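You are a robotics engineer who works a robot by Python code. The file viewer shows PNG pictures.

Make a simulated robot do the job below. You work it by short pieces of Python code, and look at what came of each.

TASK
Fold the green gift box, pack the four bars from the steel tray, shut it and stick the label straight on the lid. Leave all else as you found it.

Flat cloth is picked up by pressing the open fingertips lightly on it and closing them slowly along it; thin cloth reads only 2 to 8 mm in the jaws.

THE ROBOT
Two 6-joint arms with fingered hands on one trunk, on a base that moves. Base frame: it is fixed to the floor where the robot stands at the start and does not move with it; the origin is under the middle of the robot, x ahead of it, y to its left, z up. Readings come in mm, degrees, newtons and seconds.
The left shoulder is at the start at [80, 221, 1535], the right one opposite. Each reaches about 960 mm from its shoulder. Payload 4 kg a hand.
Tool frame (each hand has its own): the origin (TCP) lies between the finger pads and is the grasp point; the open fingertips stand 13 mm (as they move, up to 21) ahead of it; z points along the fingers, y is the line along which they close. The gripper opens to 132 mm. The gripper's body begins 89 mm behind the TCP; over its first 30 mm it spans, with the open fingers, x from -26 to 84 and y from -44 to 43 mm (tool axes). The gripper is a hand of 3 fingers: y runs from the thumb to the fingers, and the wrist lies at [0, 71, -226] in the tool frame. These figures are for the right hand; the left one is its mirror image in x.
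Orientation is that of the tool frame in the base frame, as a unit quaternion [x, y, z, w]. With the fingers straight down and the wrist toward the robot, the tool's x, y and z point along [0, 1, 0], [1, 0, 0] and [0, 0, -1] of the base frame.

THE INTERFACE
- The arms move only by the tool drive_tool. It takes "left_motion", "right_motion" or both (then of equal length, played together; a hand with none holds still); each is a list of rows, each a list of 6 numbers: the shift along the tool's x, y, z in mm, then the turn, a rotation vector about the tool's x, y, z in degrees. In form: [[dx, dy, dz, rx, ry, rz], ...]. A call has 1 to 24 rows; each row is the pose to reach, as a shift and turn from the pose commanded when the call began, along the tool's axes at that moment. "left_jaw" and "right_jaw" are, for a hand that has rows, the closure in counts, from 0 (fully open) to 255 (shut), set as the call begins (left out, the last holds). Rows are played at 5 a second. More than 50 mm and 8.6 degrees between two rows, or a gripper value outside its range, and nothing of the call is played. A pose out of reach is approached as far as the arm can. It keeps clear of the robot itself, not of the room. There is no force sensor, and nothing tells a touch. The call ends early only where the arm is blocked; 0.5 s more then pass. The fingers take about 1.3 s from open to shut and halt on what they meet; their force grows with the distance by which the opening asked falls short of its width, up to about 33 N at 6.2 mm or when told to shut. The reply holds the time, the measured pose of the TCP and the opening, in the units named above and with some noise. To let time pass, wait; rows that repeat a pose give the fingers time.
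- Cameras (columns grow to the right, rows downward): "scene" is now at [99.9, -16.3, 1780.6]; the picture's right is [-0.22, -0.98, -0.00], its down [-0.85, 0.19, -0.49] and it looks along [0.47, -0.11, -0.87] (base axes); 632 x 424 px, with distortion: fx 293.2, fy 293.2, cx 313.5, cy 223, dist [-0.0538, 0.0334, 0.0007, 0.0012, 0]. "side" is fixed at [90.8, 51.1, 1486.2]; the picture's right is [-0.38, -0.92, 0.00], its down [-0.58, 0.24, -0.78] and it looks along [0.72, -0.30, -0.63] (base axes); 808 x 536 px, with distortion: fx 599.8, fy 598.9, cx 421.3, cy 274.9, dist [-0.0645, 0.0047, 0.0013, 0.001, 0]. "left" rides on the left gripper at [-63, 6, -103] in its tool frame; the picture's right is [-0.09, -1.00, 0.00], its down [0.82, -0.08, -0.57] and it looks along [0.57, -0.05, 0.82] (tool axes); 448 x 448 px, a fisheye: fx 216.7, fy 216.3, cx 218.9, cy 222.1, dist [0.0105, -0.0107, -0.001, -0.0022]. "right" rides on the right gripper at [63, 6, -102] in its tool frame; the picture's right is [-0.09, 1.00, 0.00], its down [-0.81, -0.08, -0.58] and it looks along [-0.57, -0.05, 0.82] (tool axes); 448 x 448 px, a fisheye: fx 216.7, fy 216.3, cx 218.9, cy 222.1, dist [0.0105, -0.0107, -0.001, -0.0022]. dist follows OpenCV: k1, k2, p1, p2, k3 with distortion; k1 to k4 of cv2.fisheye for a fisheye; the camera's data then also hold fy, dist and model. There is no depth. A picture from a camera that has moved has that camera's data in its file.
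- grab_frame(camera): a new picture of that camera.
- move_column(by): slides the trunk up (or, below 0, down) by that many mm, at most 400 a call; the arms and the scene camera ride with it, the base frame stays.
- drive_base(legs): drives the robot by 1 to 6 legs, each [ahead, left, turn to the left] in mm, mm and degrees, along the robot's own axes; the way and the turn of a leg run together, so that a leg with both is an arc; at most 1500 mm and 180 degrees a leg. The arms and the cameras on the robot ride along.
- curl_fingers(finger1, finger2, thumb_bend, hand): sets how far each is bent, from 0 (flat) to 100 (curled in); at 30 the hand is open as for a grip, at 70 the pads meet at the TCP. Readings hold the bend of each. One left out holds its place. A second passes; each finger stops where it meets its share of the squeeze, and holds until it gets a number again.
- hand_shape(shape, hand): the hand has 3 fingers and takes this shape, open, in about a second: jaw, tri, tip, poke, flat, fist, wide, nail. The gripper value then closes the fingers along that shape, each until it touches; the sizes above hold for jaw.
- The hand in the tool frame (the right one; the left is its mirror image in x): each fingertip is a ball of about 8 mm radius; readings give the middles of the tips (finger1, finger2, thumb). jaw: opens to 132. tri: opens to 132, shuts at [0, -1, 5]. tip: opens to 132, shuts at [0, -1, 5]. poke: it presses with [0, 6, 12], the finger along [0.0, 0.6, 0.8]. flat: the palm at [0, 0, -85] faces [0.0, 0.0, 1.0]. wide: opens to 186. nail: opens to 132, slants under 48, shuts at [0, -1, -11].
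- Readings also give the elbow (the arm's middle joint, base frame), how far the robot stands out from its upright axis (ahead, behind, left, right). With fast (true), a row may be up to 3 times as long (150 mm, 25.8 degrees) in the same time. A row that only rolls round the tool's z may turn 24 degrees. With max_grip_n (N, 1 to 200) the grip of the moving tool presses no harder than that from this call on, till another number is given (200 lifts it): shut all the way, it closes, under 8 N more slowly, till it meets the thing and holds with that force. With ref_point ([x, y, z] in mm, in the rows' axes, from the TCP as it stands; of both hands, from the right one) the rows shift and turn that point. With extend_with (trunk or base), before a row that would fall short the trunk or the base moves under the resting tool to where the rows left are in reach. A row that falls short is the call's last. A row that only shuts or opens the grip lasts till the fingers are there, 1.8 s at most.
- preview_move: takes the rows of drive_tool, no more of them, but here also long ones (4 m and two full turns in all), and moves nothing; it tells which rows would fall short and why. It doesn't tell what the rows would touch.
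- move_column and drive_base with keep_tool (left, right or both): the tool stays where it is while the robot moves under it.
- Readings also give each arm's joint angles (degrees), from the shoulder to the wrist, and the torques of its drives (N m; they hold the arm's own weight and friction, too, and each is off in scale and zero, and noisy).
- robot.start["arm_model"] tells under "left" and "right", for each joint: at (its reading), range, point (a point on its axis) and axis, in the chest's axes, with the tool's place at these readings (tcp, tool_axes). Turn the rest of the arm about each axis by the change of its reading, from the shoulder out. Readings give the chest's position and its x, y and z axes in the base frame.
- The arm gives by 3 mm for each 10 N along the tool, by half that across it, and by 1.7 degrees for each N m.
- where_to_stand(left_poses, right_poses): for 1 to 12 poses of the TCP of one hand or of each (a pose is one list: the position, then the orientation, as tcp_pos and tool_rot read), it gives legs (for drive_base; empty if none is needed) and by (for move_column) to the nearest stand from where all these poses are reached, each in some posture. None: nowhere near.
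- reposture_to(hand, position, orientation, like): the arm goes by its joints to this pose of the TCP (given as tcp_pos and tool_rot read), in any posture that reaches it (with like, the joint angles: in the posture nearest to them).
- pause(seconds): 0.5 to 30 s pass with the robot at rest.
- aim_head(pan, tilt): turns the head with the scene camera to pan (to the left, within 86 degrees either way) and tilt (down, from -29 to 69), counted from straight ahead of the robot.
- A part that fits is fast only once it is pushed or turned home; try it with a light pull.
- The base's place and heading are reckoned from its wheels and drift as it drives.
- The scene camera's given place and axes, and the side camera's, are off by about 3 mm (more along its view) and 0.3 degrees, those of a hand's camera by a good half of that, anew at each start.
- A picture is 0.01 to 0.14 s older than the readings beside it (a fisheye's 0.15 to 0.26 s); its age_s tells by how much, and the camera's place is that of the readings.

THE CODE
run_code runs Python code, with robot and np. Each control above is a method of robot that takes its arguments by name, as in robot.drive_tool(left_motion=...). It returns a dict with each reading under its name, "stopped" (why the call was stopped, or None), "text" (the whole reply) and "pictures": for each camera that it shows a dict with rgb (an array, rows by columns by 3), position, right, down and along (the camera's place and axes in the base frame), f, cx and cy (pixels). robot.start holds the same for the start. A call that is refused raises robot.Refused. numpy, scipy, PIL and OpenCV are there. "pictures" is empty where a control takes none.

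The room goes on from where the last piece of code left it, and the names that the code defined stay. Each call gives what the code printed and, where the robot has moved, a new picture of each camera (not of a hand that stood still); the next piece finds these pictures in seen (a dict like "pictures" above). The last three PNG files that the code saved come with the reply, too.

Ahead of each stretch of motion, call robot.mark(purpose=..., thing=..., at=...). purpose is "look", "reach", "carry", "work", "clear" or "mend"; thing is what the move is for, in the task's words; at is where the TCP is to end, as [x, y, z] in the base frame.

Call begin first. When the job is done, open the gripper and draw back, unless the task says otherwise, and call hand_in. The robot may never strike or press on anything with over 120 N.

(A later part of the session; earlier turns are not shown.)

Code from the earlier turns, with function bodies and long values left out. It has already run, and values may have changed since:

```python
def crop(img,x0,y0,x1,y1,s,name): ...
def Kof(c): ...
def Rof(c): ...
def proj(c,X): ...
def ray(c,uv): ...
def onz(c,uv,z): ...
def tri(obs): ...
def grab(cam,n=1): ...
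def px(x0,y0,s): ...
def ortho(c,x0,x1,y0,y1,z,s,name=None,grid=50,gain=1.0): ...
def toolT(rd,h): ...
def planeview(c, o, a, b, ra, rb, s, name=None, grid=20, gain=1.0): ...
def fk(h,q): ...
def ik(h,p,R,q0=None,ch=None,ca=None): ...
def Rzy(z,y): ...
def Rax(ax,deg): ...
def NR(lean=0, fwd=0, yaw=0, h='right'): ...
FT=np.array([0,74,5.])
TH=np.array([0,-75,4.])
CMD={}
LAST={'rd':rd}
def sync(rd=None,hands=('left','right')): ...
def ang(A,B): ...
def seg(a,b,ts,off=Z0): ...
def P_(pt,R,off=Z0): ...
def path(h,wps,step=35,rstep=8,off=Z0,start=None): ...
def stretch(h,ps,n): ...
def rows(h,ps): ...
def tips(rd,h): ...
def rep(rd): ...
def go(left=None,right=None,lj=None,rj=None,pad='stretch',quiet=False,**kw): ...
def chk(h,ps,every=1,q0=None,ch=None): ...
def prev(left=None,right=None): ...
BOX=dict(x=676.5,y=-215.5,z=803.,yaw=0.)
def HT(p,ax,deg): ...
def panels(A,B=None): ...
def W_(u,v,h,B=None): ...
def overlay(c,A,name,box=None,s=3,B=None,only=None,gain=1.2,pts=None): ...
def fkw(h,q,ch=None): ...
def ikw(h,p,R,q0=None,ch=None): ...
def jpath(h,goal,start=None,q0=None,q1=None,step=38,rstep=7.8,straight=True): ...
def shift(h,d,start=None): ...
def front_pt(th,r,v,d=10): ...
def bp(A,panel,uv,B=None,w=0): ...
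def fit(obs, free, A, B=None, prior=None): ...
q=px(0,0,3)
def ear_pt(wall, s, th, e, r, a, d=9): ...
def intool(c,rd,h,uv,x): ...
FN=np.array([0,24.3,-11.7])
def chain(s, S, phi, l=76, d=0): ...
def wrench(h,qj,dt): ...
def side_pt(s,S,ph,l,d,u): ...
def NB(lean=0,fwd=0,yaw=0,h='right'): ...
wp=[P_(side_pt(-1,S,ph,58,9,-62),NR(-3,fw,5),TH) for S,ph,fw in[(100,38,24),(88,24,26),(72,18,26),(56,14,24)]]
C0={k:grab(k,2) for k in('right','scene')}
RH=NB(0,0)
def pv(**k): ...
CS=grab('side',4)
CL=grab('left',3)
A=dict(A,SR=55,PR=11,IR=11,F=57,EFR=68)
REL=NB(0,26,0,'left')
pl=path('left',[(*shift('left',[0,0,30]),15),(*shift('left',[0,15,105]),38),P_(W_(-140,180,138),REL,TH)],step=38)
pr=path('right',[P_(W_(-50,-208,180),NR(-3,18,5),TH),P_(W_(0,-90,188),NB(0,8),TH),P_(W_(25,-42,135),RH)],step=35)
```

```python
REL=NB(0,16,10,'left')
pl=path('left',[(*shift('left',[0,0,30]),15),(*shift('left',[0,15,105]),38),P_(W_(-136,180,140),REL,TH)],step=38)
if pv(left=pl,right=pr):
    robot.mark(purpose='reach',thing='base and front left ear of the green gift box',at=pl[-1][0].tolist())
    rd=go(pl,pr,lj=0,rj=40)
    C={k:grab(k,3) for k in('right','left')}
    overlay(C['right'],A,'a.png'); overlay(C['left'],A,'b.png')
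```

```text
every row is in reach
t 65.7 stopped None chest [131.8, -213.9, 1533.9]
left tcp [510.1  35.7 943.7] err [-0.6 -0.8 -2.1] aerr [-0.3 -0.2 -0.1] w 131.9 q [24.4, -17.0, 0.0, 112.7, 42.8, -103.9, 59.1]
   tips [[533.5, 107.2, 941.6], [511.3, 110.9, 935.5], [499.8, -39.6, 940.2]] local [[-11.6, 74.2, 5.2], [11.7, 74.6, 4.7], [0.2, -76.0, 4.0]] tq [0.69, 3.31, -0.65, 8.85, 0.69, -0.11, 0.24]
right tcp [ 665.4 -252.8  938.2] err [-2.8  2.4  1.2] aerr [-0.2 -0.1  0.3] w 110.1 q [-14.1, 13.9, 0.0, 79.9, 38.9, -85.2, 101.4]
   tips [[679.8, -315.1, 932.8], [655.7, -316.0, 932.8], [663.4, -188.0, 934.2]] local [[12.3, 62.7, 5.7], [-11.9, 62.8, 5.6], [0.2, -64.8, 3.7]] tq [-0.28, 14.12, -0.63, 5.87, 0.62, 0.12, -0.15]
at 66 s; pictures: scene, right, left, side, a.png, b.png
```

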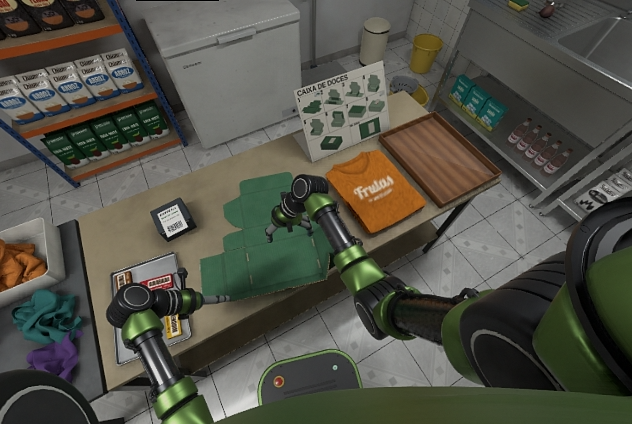

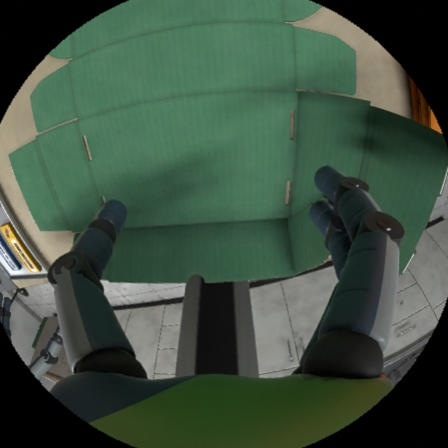

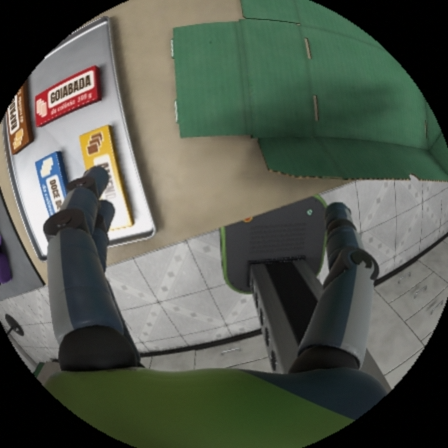

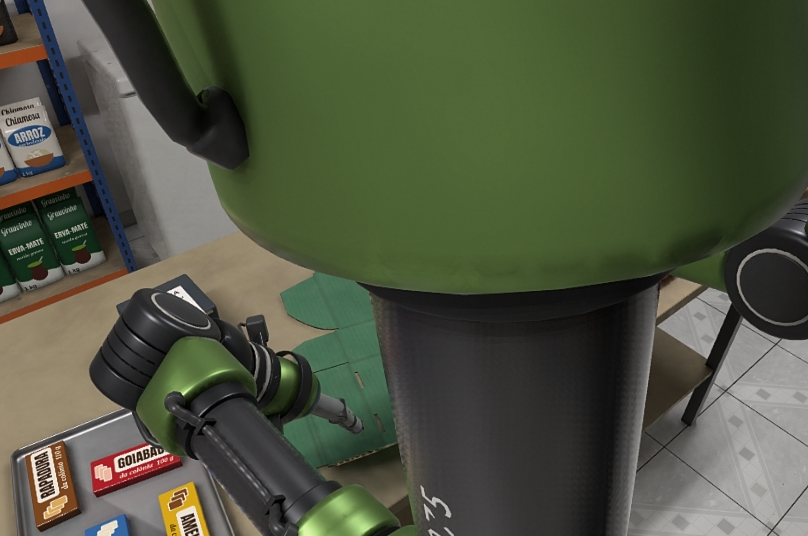

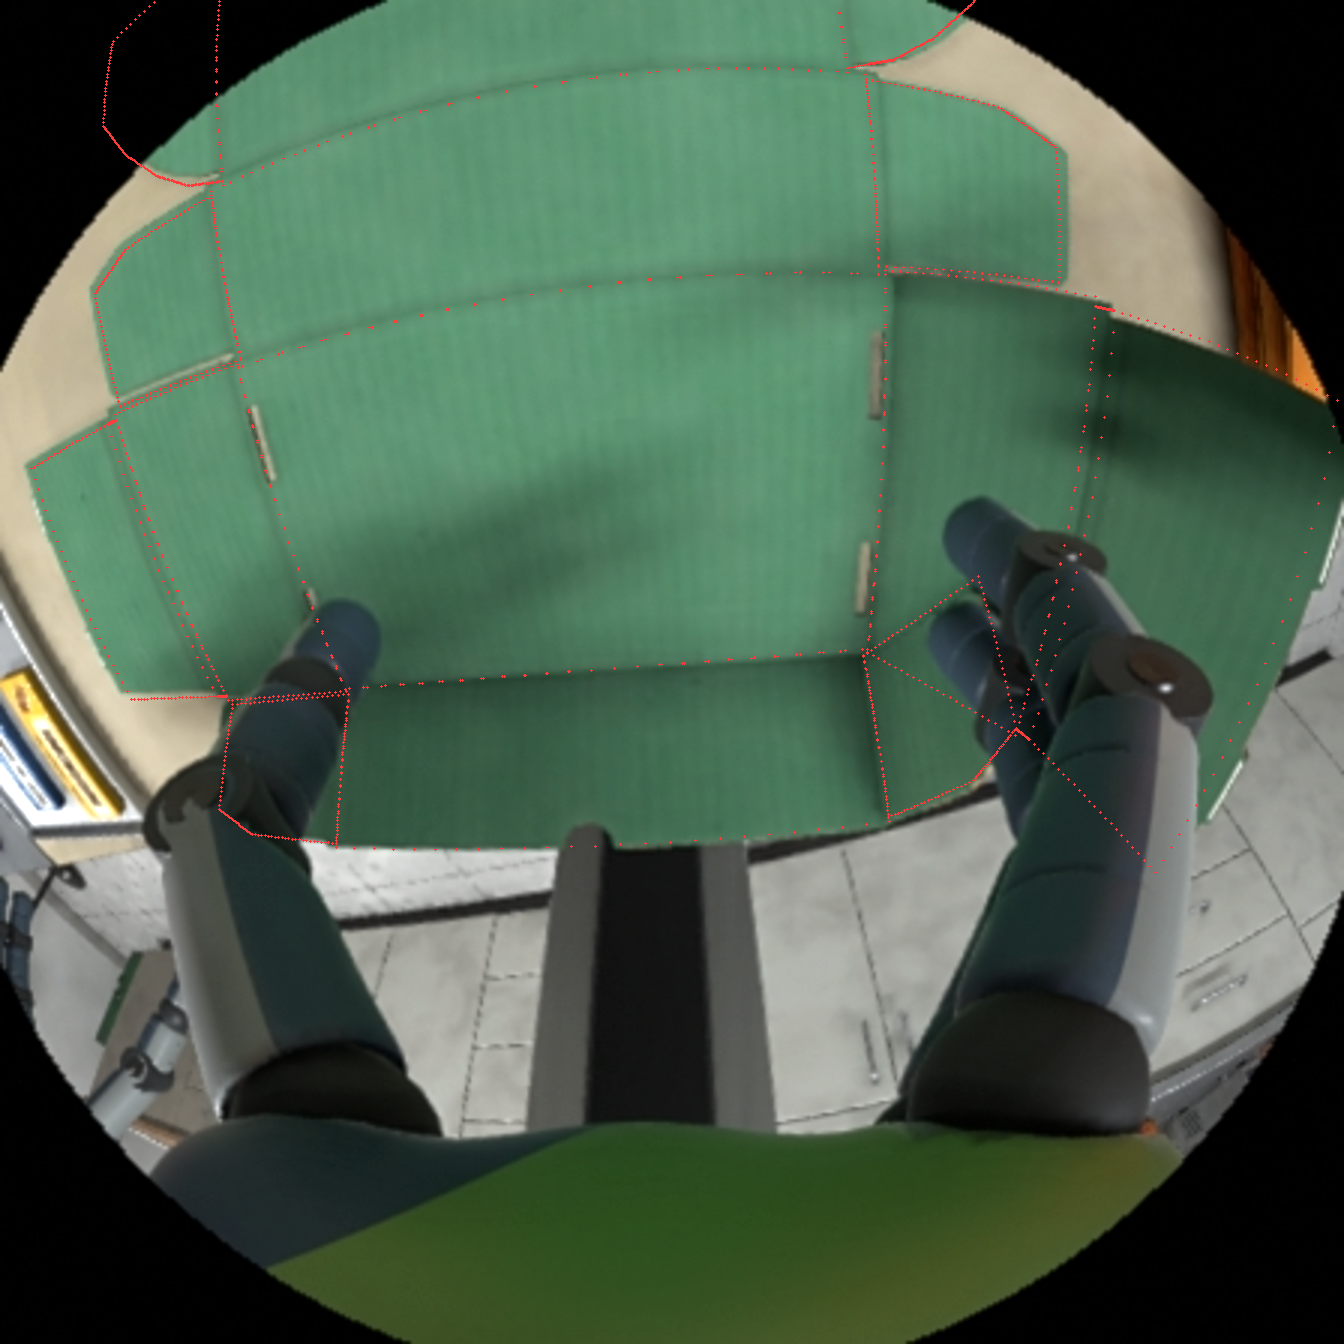

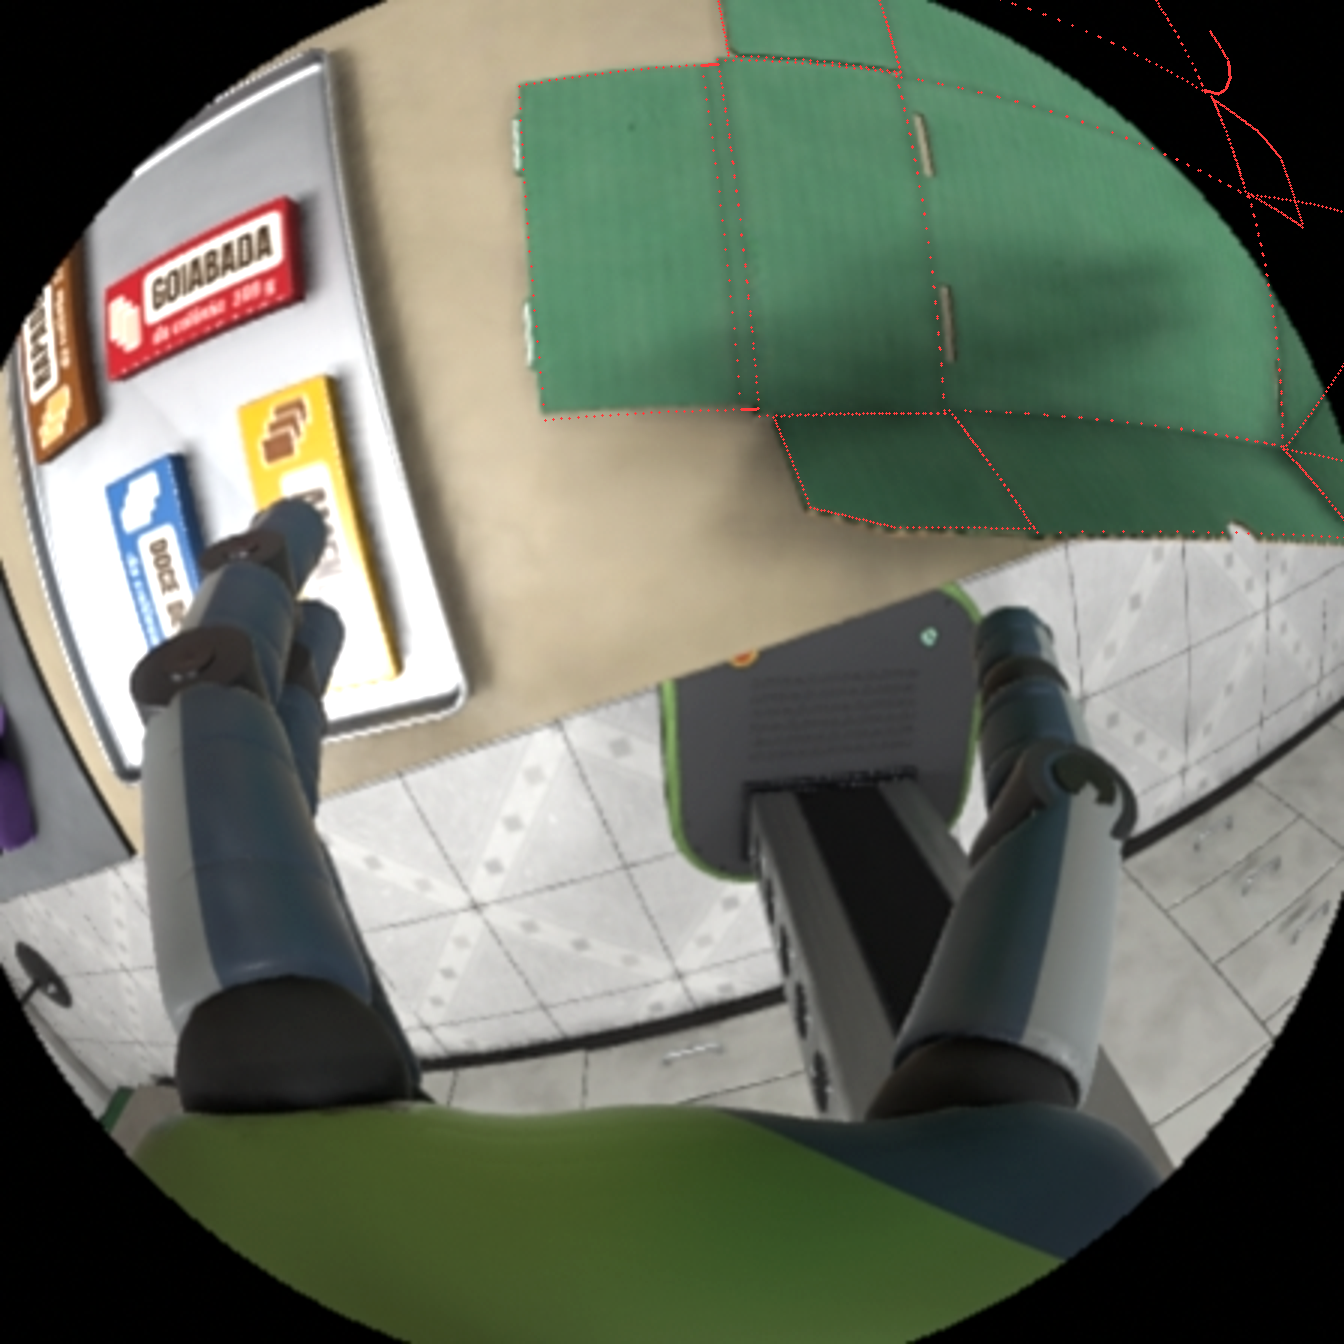

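```python
robot.mark(purpose='reach',thing='base and front left ear of the green gift box',at=[510,36,849])
rd=robot.move_column(by=-95); LAST['rd']=rd; sync(rd); rep(rd)
tz=tips(rd,'right')[:,2]
Rr=Rax([1,0,0],-.6)@RH
pr=path('right',[(*P_(W_(25,-40,19),Rr),12),(*P_(W_(25,-40,8.5),Rr),4)])
pl=path('left',[P_(ear_pt('F',1,57,-10,48,55,12),REL,TH)],off=TH,step=6)
robot.mark(purpose='work',thing='hold the base of the green gift box',at=pr[-1][0].tolist())
rd=go(pl,pr)
wp=[P_(ear_pt('F',1,np.interp(e,[0,45,90,135],[59,70,68,64]),e,48,55),NB(0,np.interp(e,[0,90],[16,22]),np.interp(e,[0,90],[10,0]),'left'),TH) for e in (10,28,46,64,82,99,114,128)]
pl=path('left',wp,step=22,off=TH)
if pv(left=pl):
    robot.mark(purpose='work',thing='fold the front left ear',at=pl[-1][0].tolist())
    rd=go(left=pl)
    C={k:grab(k,2) for k in('right','left')}
    overlay(C['left'],dict(A,F=64,EFL=128),'a.png')
```

```text
t 67.3 stopped None chest [131.7, -213.7, 1440.5]
left tcp [510.2  37.1 850.9] err [0. 0. 0.] aerr [0. 0. 0.] w 131.9 q [24.3, -17.1, 0.0, 112.9, 42.7, -104.0, 59.3]
   tips [[533.6, 108.6, 848.9], [511.4, 112.3, 842.9], [499.9, -38.2, 847.3]] local [[-11.6, 74.2, 5.2], [11.7, 74.6, 4.7], [0.2, -76.0, 4.0]] tq [1.14, 2.48, -0.68, 9.37, 0.92, -0.23, 0.24]
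right tcp [ 664.7 -252.5  843.1] err [0. 0. 0.] aerr [0. 0. 0.] w 110.1 q [-14.1, 13.8, 0.0, 80.1, 38.9, -85.3, 101.5]
   tips [[679.1, -314.8, 837.6], [655.0, -315.7, 837.6], [662.7, -187.7, 839.3]] local [[12.3, 62.7, 5.7], [-11.9, 62.8, 5.6], [0.2, -64.8, 3.7]] tq [-1.2, 14.26, -0.65, 6.18, 0.49, 0.01, -0.08]
t 69.0 stopped None chest [129.9, -213.8, 1440.0]
left tcp [520.8  32.7 833.2] err [-1.   0.3 -1.3] aerr [-0.3  0.  -0.1] w 131.9 q [22.5, -15.4, 0.0, 108.6, 42.5, -100.8, 59.0]
   tips [[544.2, 104.2, 831.0], [522.0, 107.9, 825.0], [510.5, -42.6, 829.7]] local [[-11.6, 74.2, 5.2], [11.7, 74.6, 4.7], [0.2, -76.0, 4.0]] tq [1.19, 3.6, -0.73, 9.1, 0.85, -0.18, 0.19]
right tcp [ 667.8 -253.4  815. ] err [-0.3 -0.2  4.5] aerr [ 0.1 -0.1 -0.1] w 110.5 q [-14.1, 15.1, 0.0, 73.6, 39.0, -81.1, 98.6]
   tips [[681.4, -316.4, 810.0], [657.9, -318.1, 810.7], [666.3, -188.6, 810.8]] local [[11.9, 63.3, 5.5], [-11.6, 64.4, 4.8], [0.2, -64.8, 3.7]] tq [-0.11, 10.94, -0.6, 2.98, -0.33, 0.46, -0.39]
every row is in reach
t 72.1 stopped None chest [130.2, -213.8, 1439.9]
left tcp [577.5 -45.6 868.8] err [-0.7 -1.6 -1.2] aerr [ 0.  -0.3  0.1] w 131.9 q [3.6, -15.6, 0.0, 113.5, 41.3, -80.0, 79.4]
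   tips [[587.9, 29.0, 868.4], [566.2, 28.7, 860.0], [582.1, -121.5, 863.8]] local [[-11.6, 74.2, 5.2], [11.7, 74.6, 4.7], [-0.2, -76.0, 5.5]] tq [1.04, 3.23, -0.71, 9.23, 0.83, 0.0, 0.18]
right tcp [ 668.3 -253.3  815.1] err [ 0.2 -0.1  4.6] aerr [ 0.1 -0.1 -0.3] w 110.6 q [-14.1, 15.1, 0.0, 73.6, 39.0, -81.1, 98.6]
   tips [[681.7, -316.3, 810.1], [658.3, -318.0, 810.8], [667.0, -188.5, 810.9]] local [[11.9, 63.3, 5.5], [-11.6, 64.4, 4.8], [0.2, -64.8, 3.7]] tq [-0.57, 10.93, -0.23, 2.51, -0.28, 0.19, -0.27]
at 72 s; pictures: scene, right, left, side, a.png
```

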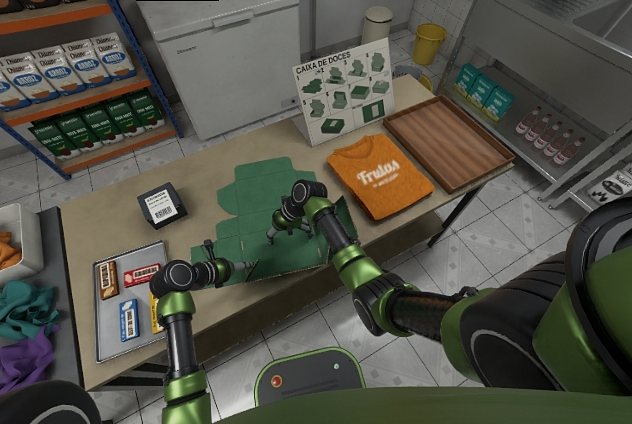

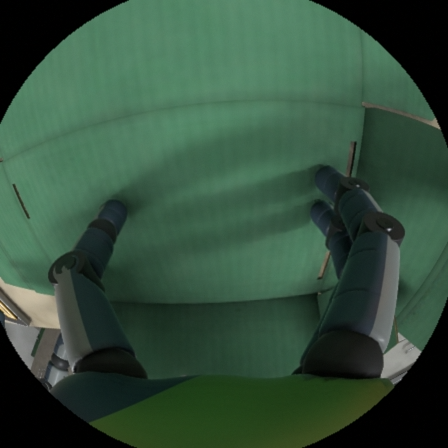

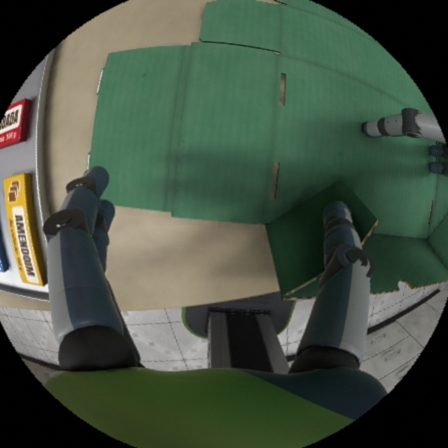

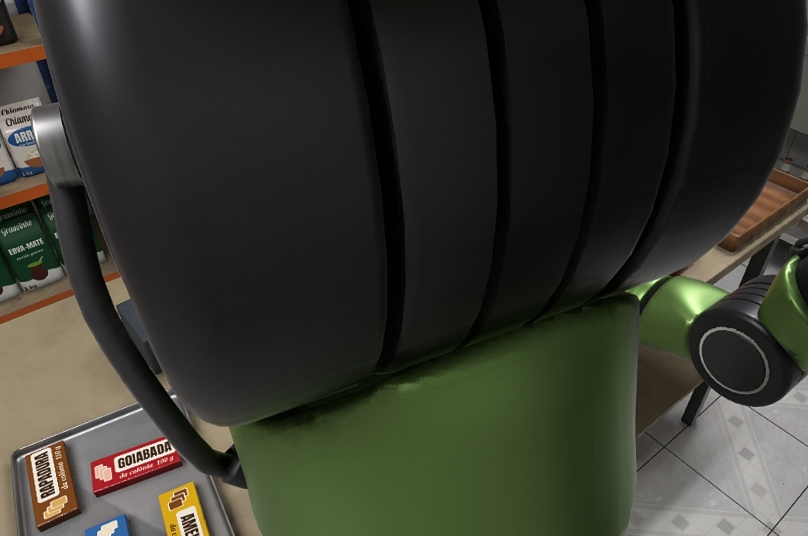

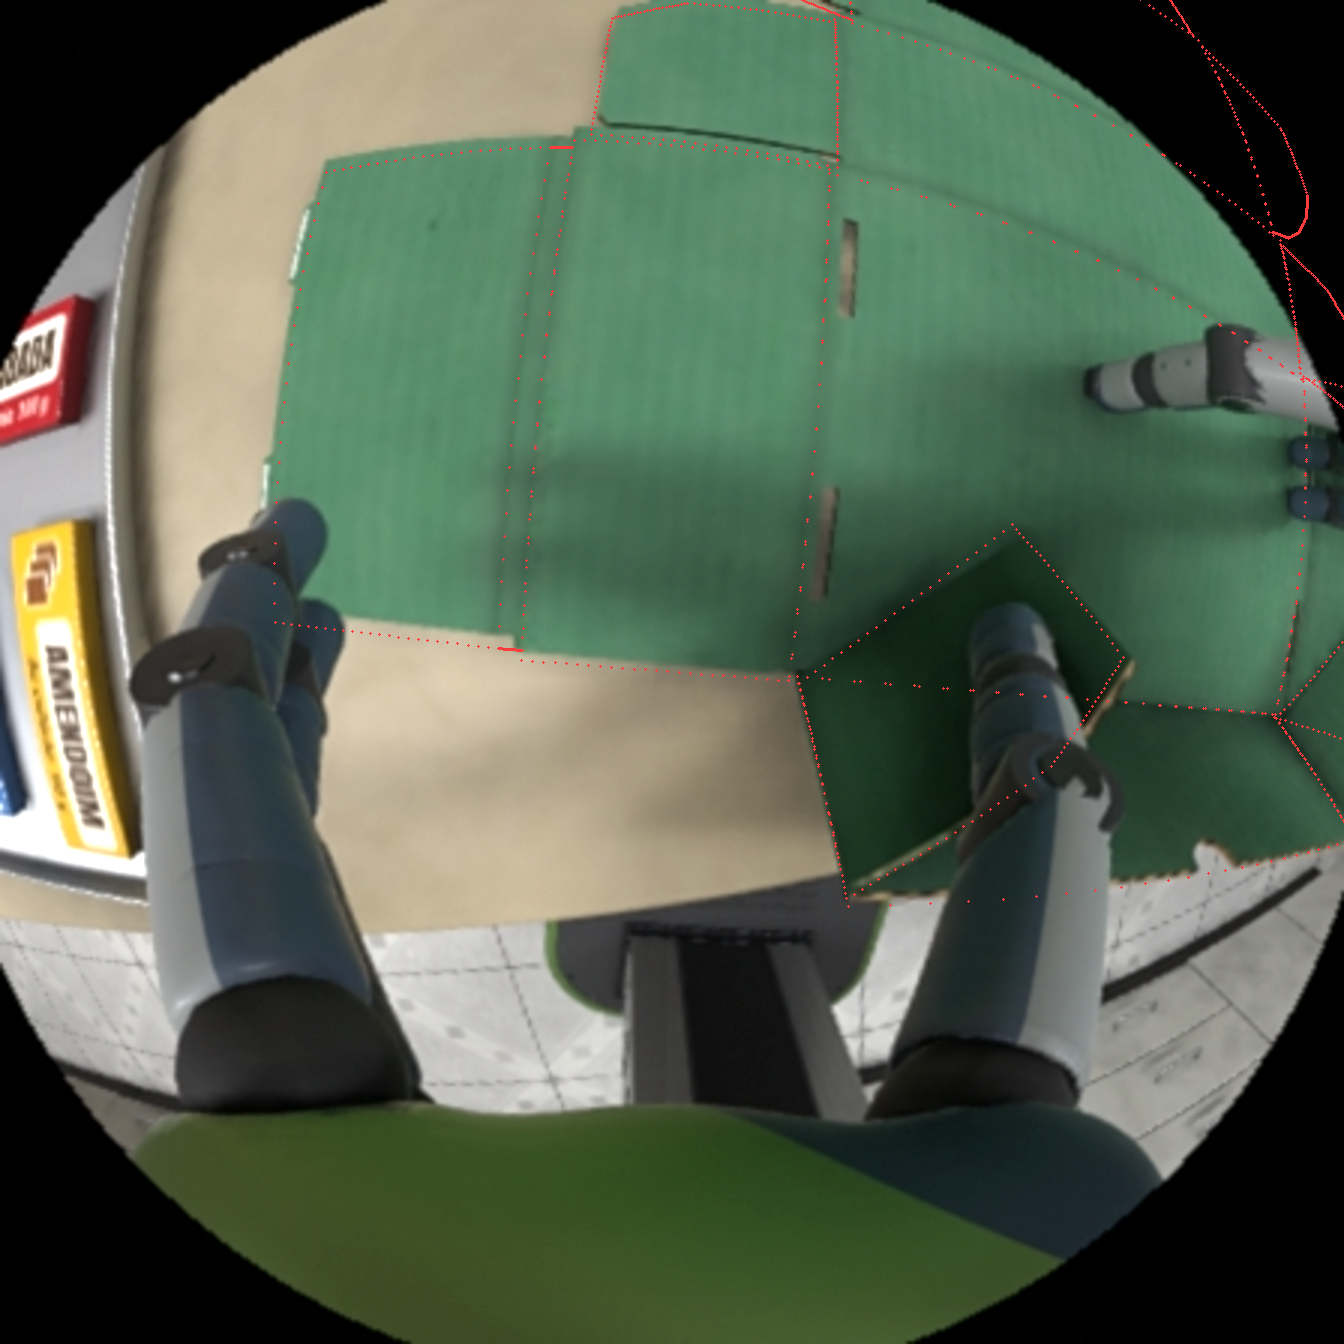

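```python
A=dict(A,F=66,EFL=65)
wp=[P_(ear_pt('F',1,66,e,50,55),NB(0,fw,0,'left'),TH) for e,fw in ((105,21),(80,19),(54,16))]
pl=path('left',wp,step=27,off=TH)
RN=NB(5,0,0,'left')
pl+=path('left',[P_(W_(30,225,72),NB(3,6,0,'left')),P_(W_(113,192,50),RN)],start=pl[-1],step=36)
for p,R in pl: print(p+R@TH,p+R@FT)
if pv(left=pl):
    robot.mark(purpose='reach',thing='back left ear of the green gift box',at=pl[-1][0].tolist())
    rd=go(left=pl,quiet=True)
    rd=robot.hand_shape(shape='nail',hand='left'); LAST['rd']=rd; rep(rd); sync(rd,['left'])
    C={k:grab(k,3) for k in('left',)}
    overlay(C['left'],A,'a.png')
```

```text
[587.9 -97.5 870.2] [584.   51.5 869.3]
[584.7 -73.6 869.1] [580.7  75.4 868.1]
[571.8 -52.8 863.6] [567.8  96.2 862.7]
[603.7 -56.3 867. ] [600.1  92.6 863.5]
[635.7 -59.8 870.5] [632.3  89.1 864.3]
[667.7 -63.2 873.9] [664.4  85.5 865.2]
[695.6 -73.4 867.5] [692.1  75.1 857. ]
[723.6 -83.6 861. ] [719.7  64.8 848.8]
[751.6 -93.8 854.6] [747.3  54.5 840.6]
every row is in reach
t 75.8 stopped None chest [132.3, -213.9, 1439.8]
left tcp [747.5 -20.8 850.7] err [-1.9 -2.  -1.3] aerr [ 0.1 -0.   0.2] w 131.1 q [7.0, 25.6, 0.0, 62.8, 44.7, -92.2, 85.2]
   tips [[756.7, 53.0, 839.1], [733.4, 52.7, 839.6], [749.6, -96.2, 853.2]] local [[-11.6, 74.2, 5.2], [11.7, 74.6, 4.7], [0.3, -75.4, 4.0]] tq [1.49, 13.5, -0.68, 9.02, 0.82, -0.21, 0.24]
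right tcp [ 669.1 -253.8  817.2] err [ 1.  -0.6  6.7] aerr [ 0.3 -0.1 -0.1] w 110.1 q [-14.1, 15.0, 0.0, 74.0, 39.0, -81.2, 98.7]
   tips [[683.4, -315.5, 811.8], [658.7, -315.3, 811.0], [667.7, -192.0, 812.1]] local [[12.7, 62.0, 5.8], [-12.0, 61.2, 6.5], [0.2, -61.8, 4.7]] tq [-0.88, 8.98, -0.56, 1.85, -0.24, 0.03, -0.19]
at 76 s; pictures: scene, left, side, a.png
```

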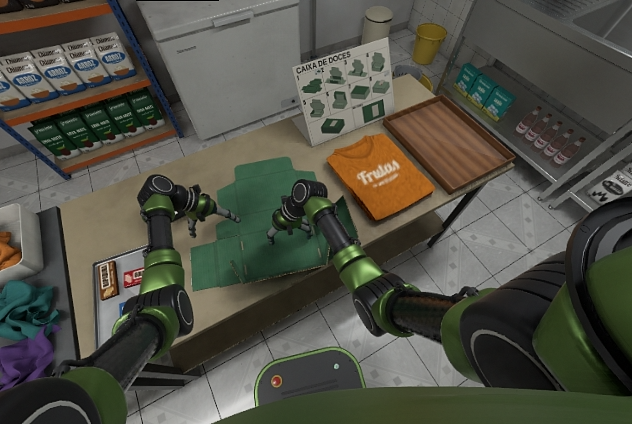

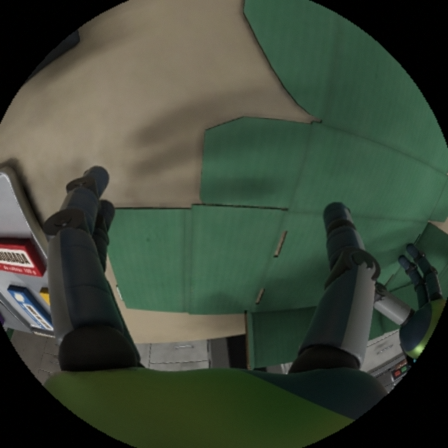

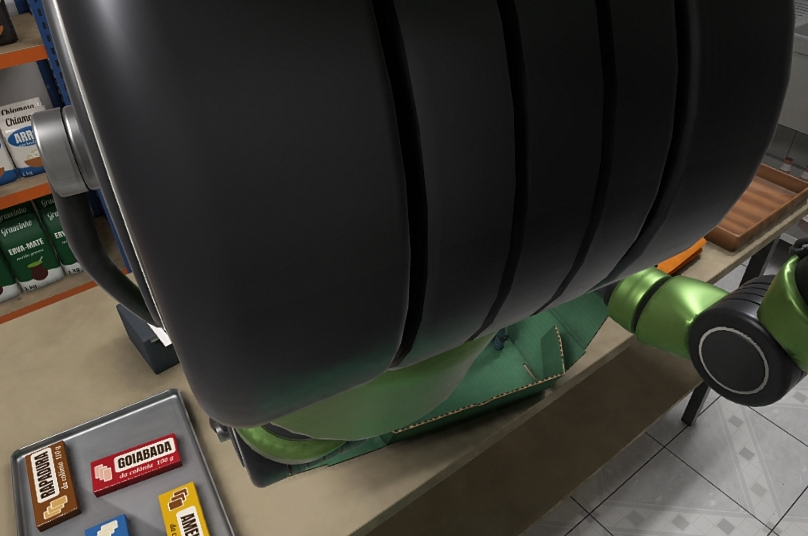

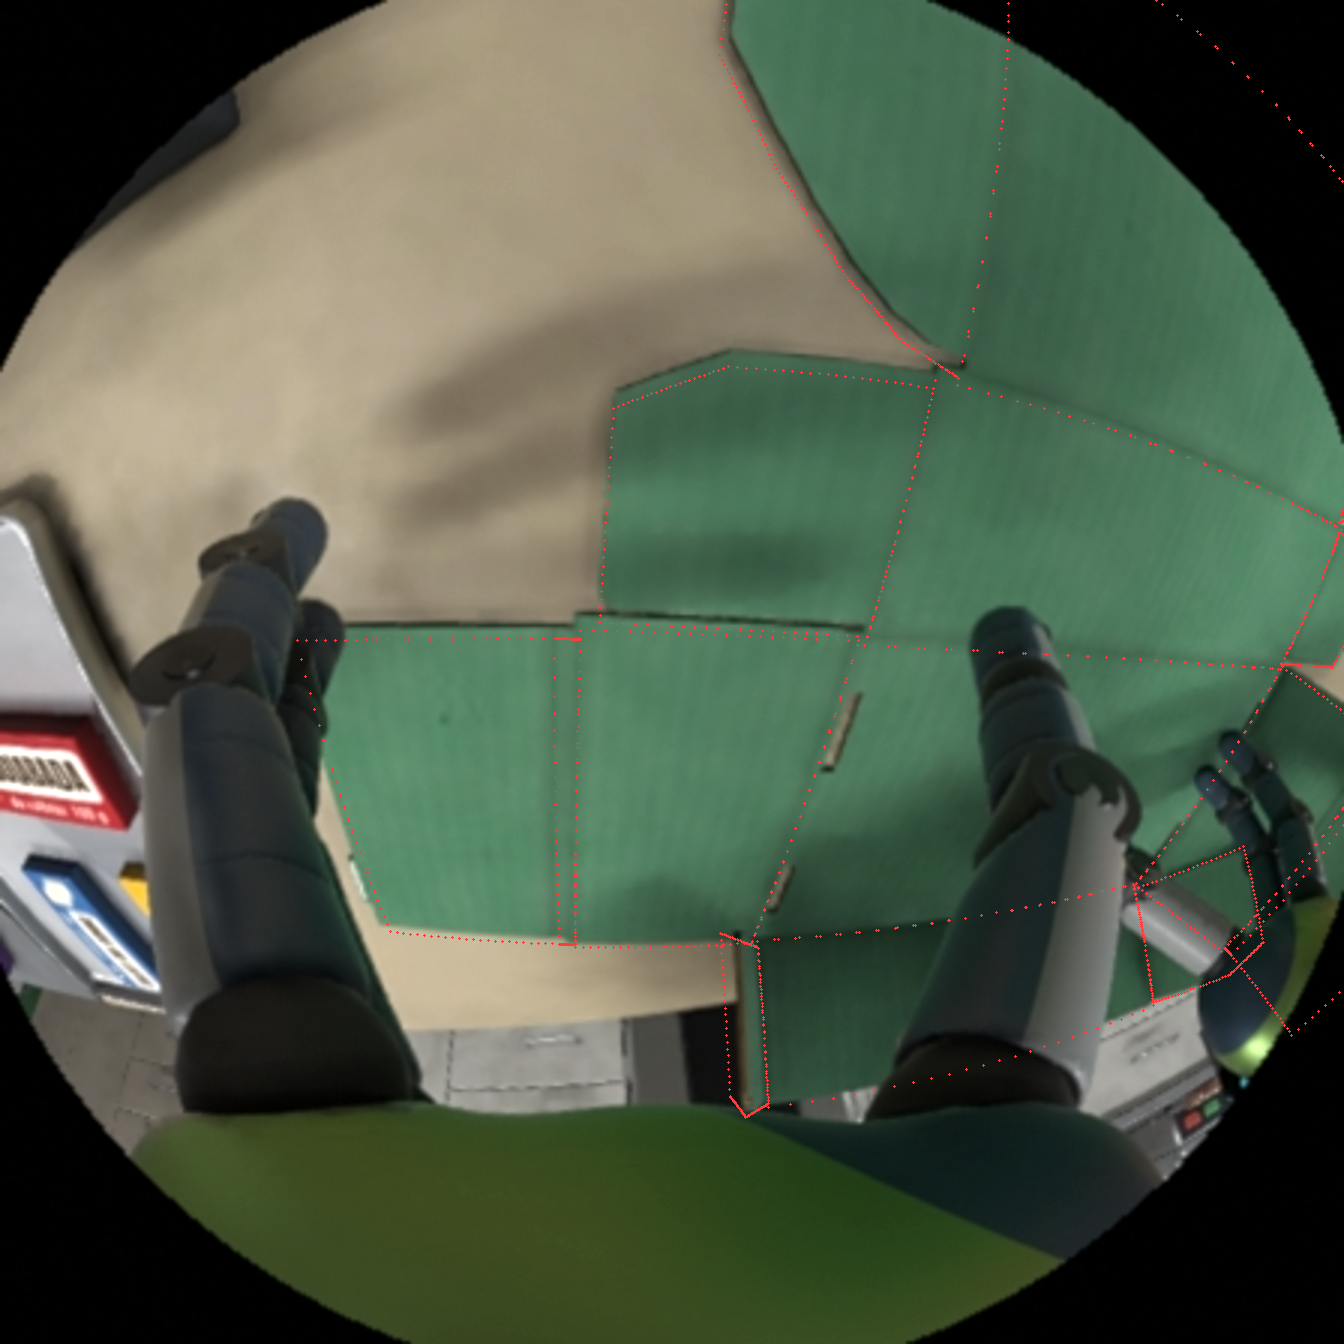

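```python
c=C['left']
obs=[(c,'EBL',(143,201),q(616,391)),(c,'EBL',(155,176),q(729,351)),(c,'SL',(82.5,206),q(577,614)),(c,'base',(59,120.5),q(856,694)),(c,'base',(26,120.5),q(828,770)),(c,'base',(-26,120.5),q(790,866)),(c,'IL',(-76.5,289),q(388,925)),(c,'base',(81,-124),q(1283,668))]
A_,B=fit(obs,['x','y','yaw'],A); BOX.update(B)
RN=NB(4,0,0,'left')
pl=[CMD['left']]+path('left',[(*P_(W_(113,215,26),RN,FN),10),(*P_(W_(113,215,12),RN,FN),7),(*P_(W_(113,215,3.5),RN,FN),3)],off=FN)
for p,R in pl: print(p,end='')
robot.mark(purpose='reach',thing='edge of the back left ear',at=pl[-1][0].tolist())
rd=go(left=pl[:1]*3+pl,lj=190)
C={k:grab(k,3) for k in('left',)}
overlay(C['left'],A,'a.png',(40,60,340,330),4,pts=tips(rd,'left'))
```

```text
{'x': 644.7, 'y': -213.1, 'yaw': 1.3} rms 0.62 max 1.9
[747.5 -20.8 850.7][749.  -20.8 842.5][750.5 -20.7 834.4][751.9 -20.7 826.2][753.4 -20.7 818. ][753.4 -20.7 811. ][753.4 -20.7 804. ][753.4 -20.7 801.2][753.4 -20.7 798.4][753.4 -20.7 795.5]t 80.4 stopped None chest [130.7, -213.9, 1440.1]
left tcp [755.7 -21.4 800.4] err [ 2.3 -0.7  4.9] aerr [-0.2 -0.2 -0.1] w 33.7 q [6.7, 30.2, 0.0, 46.3, 44.4, -83.9, 76.7]
   tips [[766.6, 4.4, 810.1], [742.7, 3.7, 809.5], [756.0, -46.0, 814.8]] local [[-11.4, 24.8, -11.5], [12.5, 24.6, -11.0], [0.1, -25.6, -12.5]] tq [2.6, 12.73, -0.57, 6.24, -0.04, 0.8, -0.17]
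right tcp [ 669.  -254.   817.2] err [ 0.9 -0.8  6.7] aerr [ 0.1 -0.4 -0.1] w 110.5 q [-14.1, 15.1, 0.0, 73.8, 39.0, -81.1, 98.5]
   tips [[683.3, -315.7, 812.0], [658.6, -315.5, 811.1], [667.6, -192.3, 812.0]] local [[12.7, 62.0, 5.8], [-12.0, 61.2, 6.5], [0.2, -61.8, 4.7]] tq [-0.85, 9.02, -0.64, 1.75, -0.16, -0.36, -0.03]
at 80 s; pictures: scene, left, side, a.png
```

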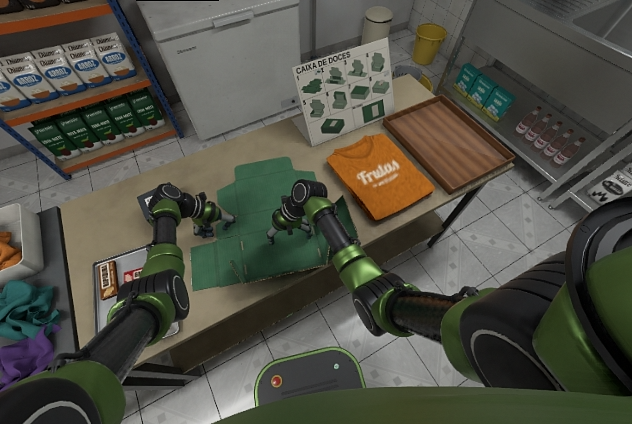

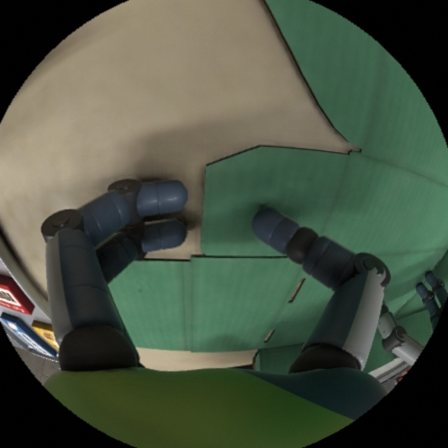

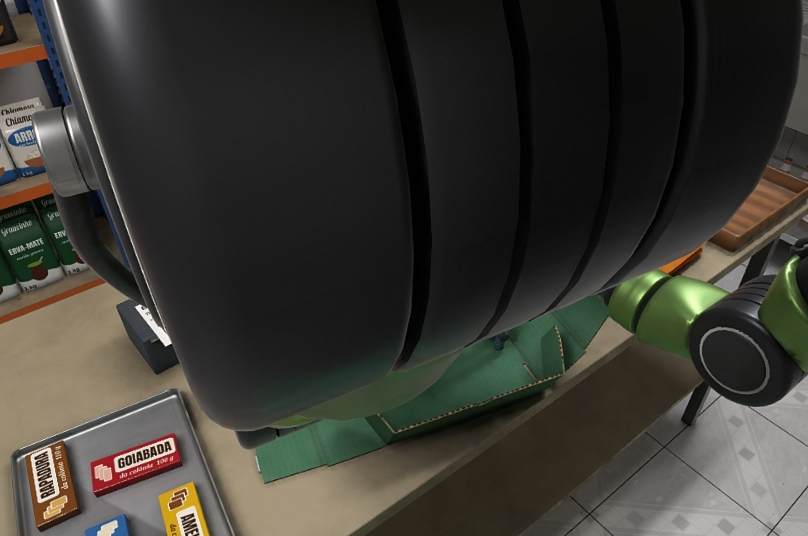

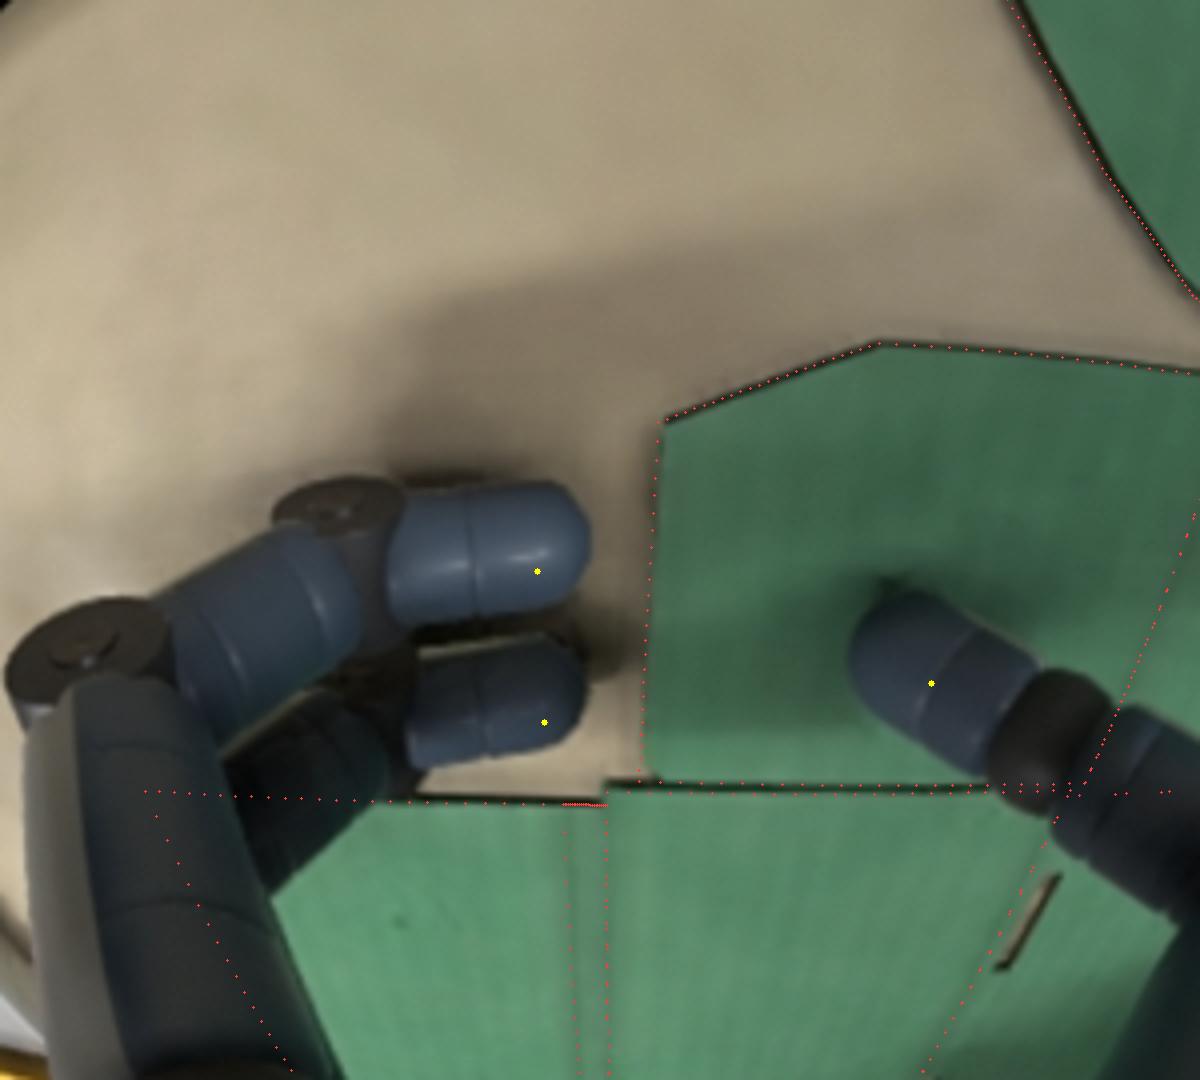

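```python
NC=np.array([0,18,-3.3])
def earlift(s,h,es,u=113):
    out=[]
    for e in es:
        rr=77.5-np.interp(e,[0,60],[3.2,4.8]); t=np.radians(e)
        out.append(P_(W_(u,s*(123.5+rr*np.cos(t)),-1.7+rr*np.sin(t)),NB(np.interp(e,[0,10,70],[4,3,-27]),0,0,h),NC))
    return out
pl=path('left',[(*P_(W_(113,123.5+74.3,-3.2),RN,NC),3)],off=NC)
pl+=[pl[-1]]+earlift(1,'left',[2,6,11,17,24,31,38,45,52,58,63])
if pv(left=pl):
    robot.mark(purpose='work',thing='lift the back left ear',at=pl[-1][0].tolist())
    rd=go(left=pl)
    C={k:grab(k,3) for k in('left','right')}
    overlay(C['left'],dict(A,EBL=63),'a.png',pts=tips(rd,'left'))
```

```text
every row is in reach
t 84.3 stopped None chest [131.0, -214.2, 1440.0]
left tcp [754.3 -68.6 854.6] err [-0.2  0.7 -0.3] aerr [-0.1 -0.1 -0.4] w 34.1 q [-10.1, 28.1, 0.0, 62.1, 16.2, -86.9, 101.0]
   tips [[766.1, -49.9, 874.6], [741.5, -50.6, 874.5], [755.4, -98.1, 855.3]] local [[-12.1, 24.9, -11.0], [12.5, 24.6, -11.0], [-0.6, -26.8, -12.4]] tq [2.08, 14.74, -0.7, 8.94, 0.44, -0.07, 0.17]
right tcp [ 669.1 -253.8  817.2] err [ 1.  -0.6  6.7] aerr [ 0.1 -0.  -0.3] w 110.2 q [-14.1, 15.0, 0.0, 74.0, 39.0, -81.2, 98.7]
   tips [[683.3, -315.5, 811.9], [658.6, -315.3, 811.2], [667.8, -192.1, 812.0]] local [[12.7, 62.0, 5.8], [-12.0, 61.2, 6.5], [0.2, -61.8, 4.7]] tq [-0.44, 8.79, -0.6, 2.03, -0.35, -0.04, -0.17]
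at 84 s; pictures: scene, left, side, a.png
```

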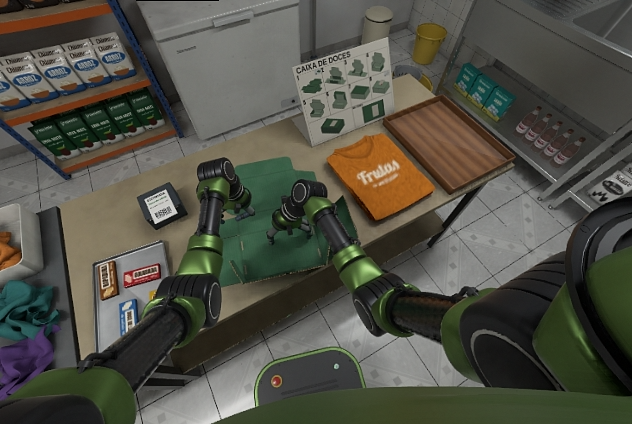

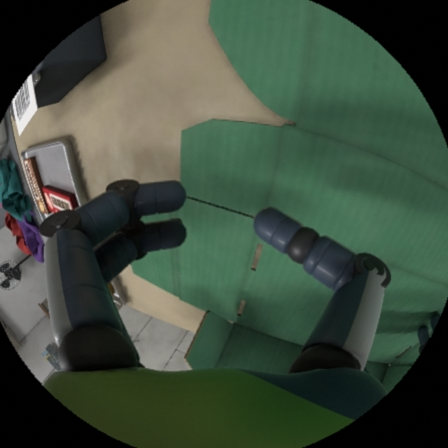

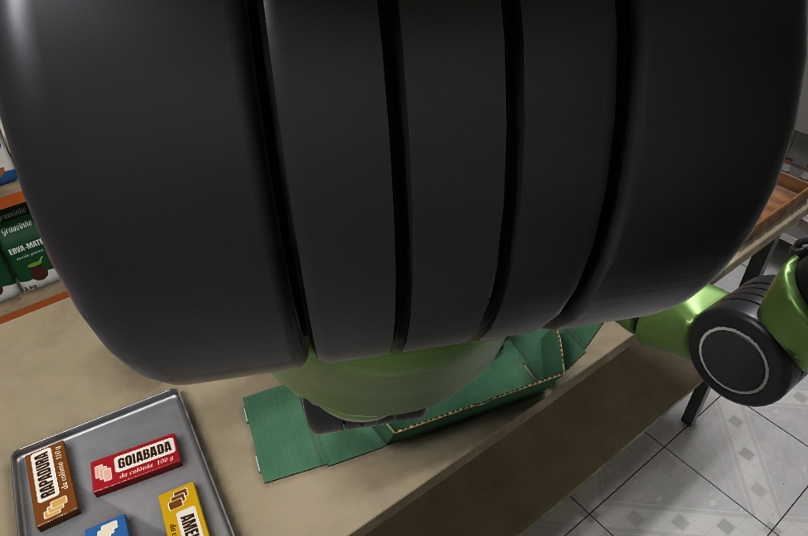

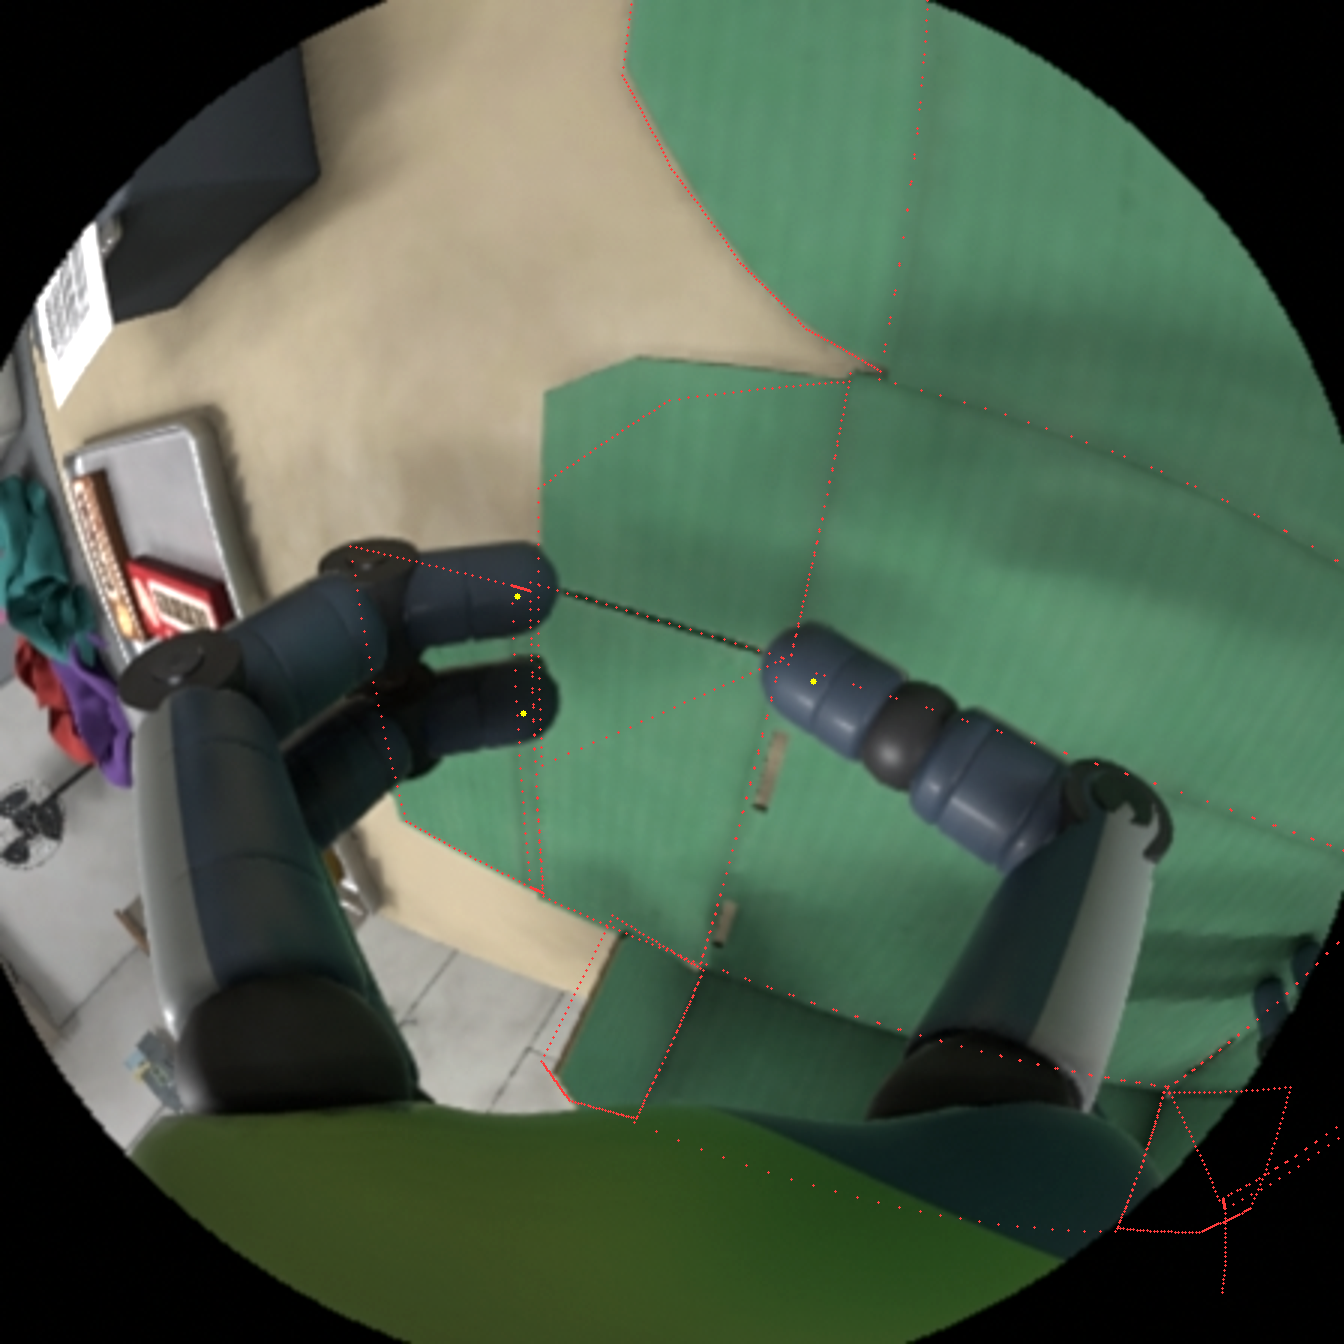

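```python
RN=NB(5,0,0,'left')
pl=path('left',[(*P_(W_(113,208,30),NB(2,0,0,'left'),FN),22),(*P_(W_(113,213,13),RN,FN),9),(*P_(W_(113,213,3),RN,FN),4),(*P_(W_(113,201.5,3),RN,FN),3)],off=FN)
robot.mark(purpose='mend',thing='catch the edge of the back left ear',at=pl[-1][0].tolist())
rd=go(left=pl)
C={k:grab(k,3) for k in('left',)}
overlay(C['left'],A,'a.png',(100,120,320,300),6,pts=tips(rd,'left'))
def inbox(X): return (np.atleast_2d(X)-W_(0,0,0))@Rax([0,0,1],BOX['yaw'])
print(inbox(tips(rd,'left')))
```

```text
t 87.4 stopped None chest [129.6, -213.7, 1440.2]
left tcp [755.9 -31.6 799.3] err [2.2 2.7 3.8] aerr [ 0.2 -0.3 -0.4] w 32.3 q [5.7, 30.2, 0.0, 46.5, 45.0, -83.3, 77.2]
   tips [[767.5, -5.7, 808.2], [742.9, -6.4, 808.1], [755.8, -54.6, 813.2]] local [[-12.1, 24.9, -11.0], [12.5, 24.6, -11.0], [0.4, -24.1, -11.9]] tq [-2.11, 10.49, -0.75, 4.72, 1.09, -0.29, 0.11]
right tcp [ 669.  -253.5  817.2] err [ 0.9 -0.3  6.7] aerr [ 0.3 -0.1 -0.3] w 110.4 q [-14.0, 15.0, 0.0, 73.8, 39.0, -81.1, 98.5]
   tips [[683.2, -315.2, 811.8], [658.5, -315.0, 811.0], [667.7, -191.7, 812.1]] local [[12.7, 62.0, 5.8], [-12.0, 61.2, 6.5], [0.2, -61.8, 4.7]] tq [-0.95, 9.22, -0.61, 1.65, -0.09, -0.18, -0.07]
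[[127.5 204.6   6.2]
 [102.9 204.5   6.1]
 [114.6 155.9  11.2]]
at 87 s; pictures: scene, left, side, a.png
```

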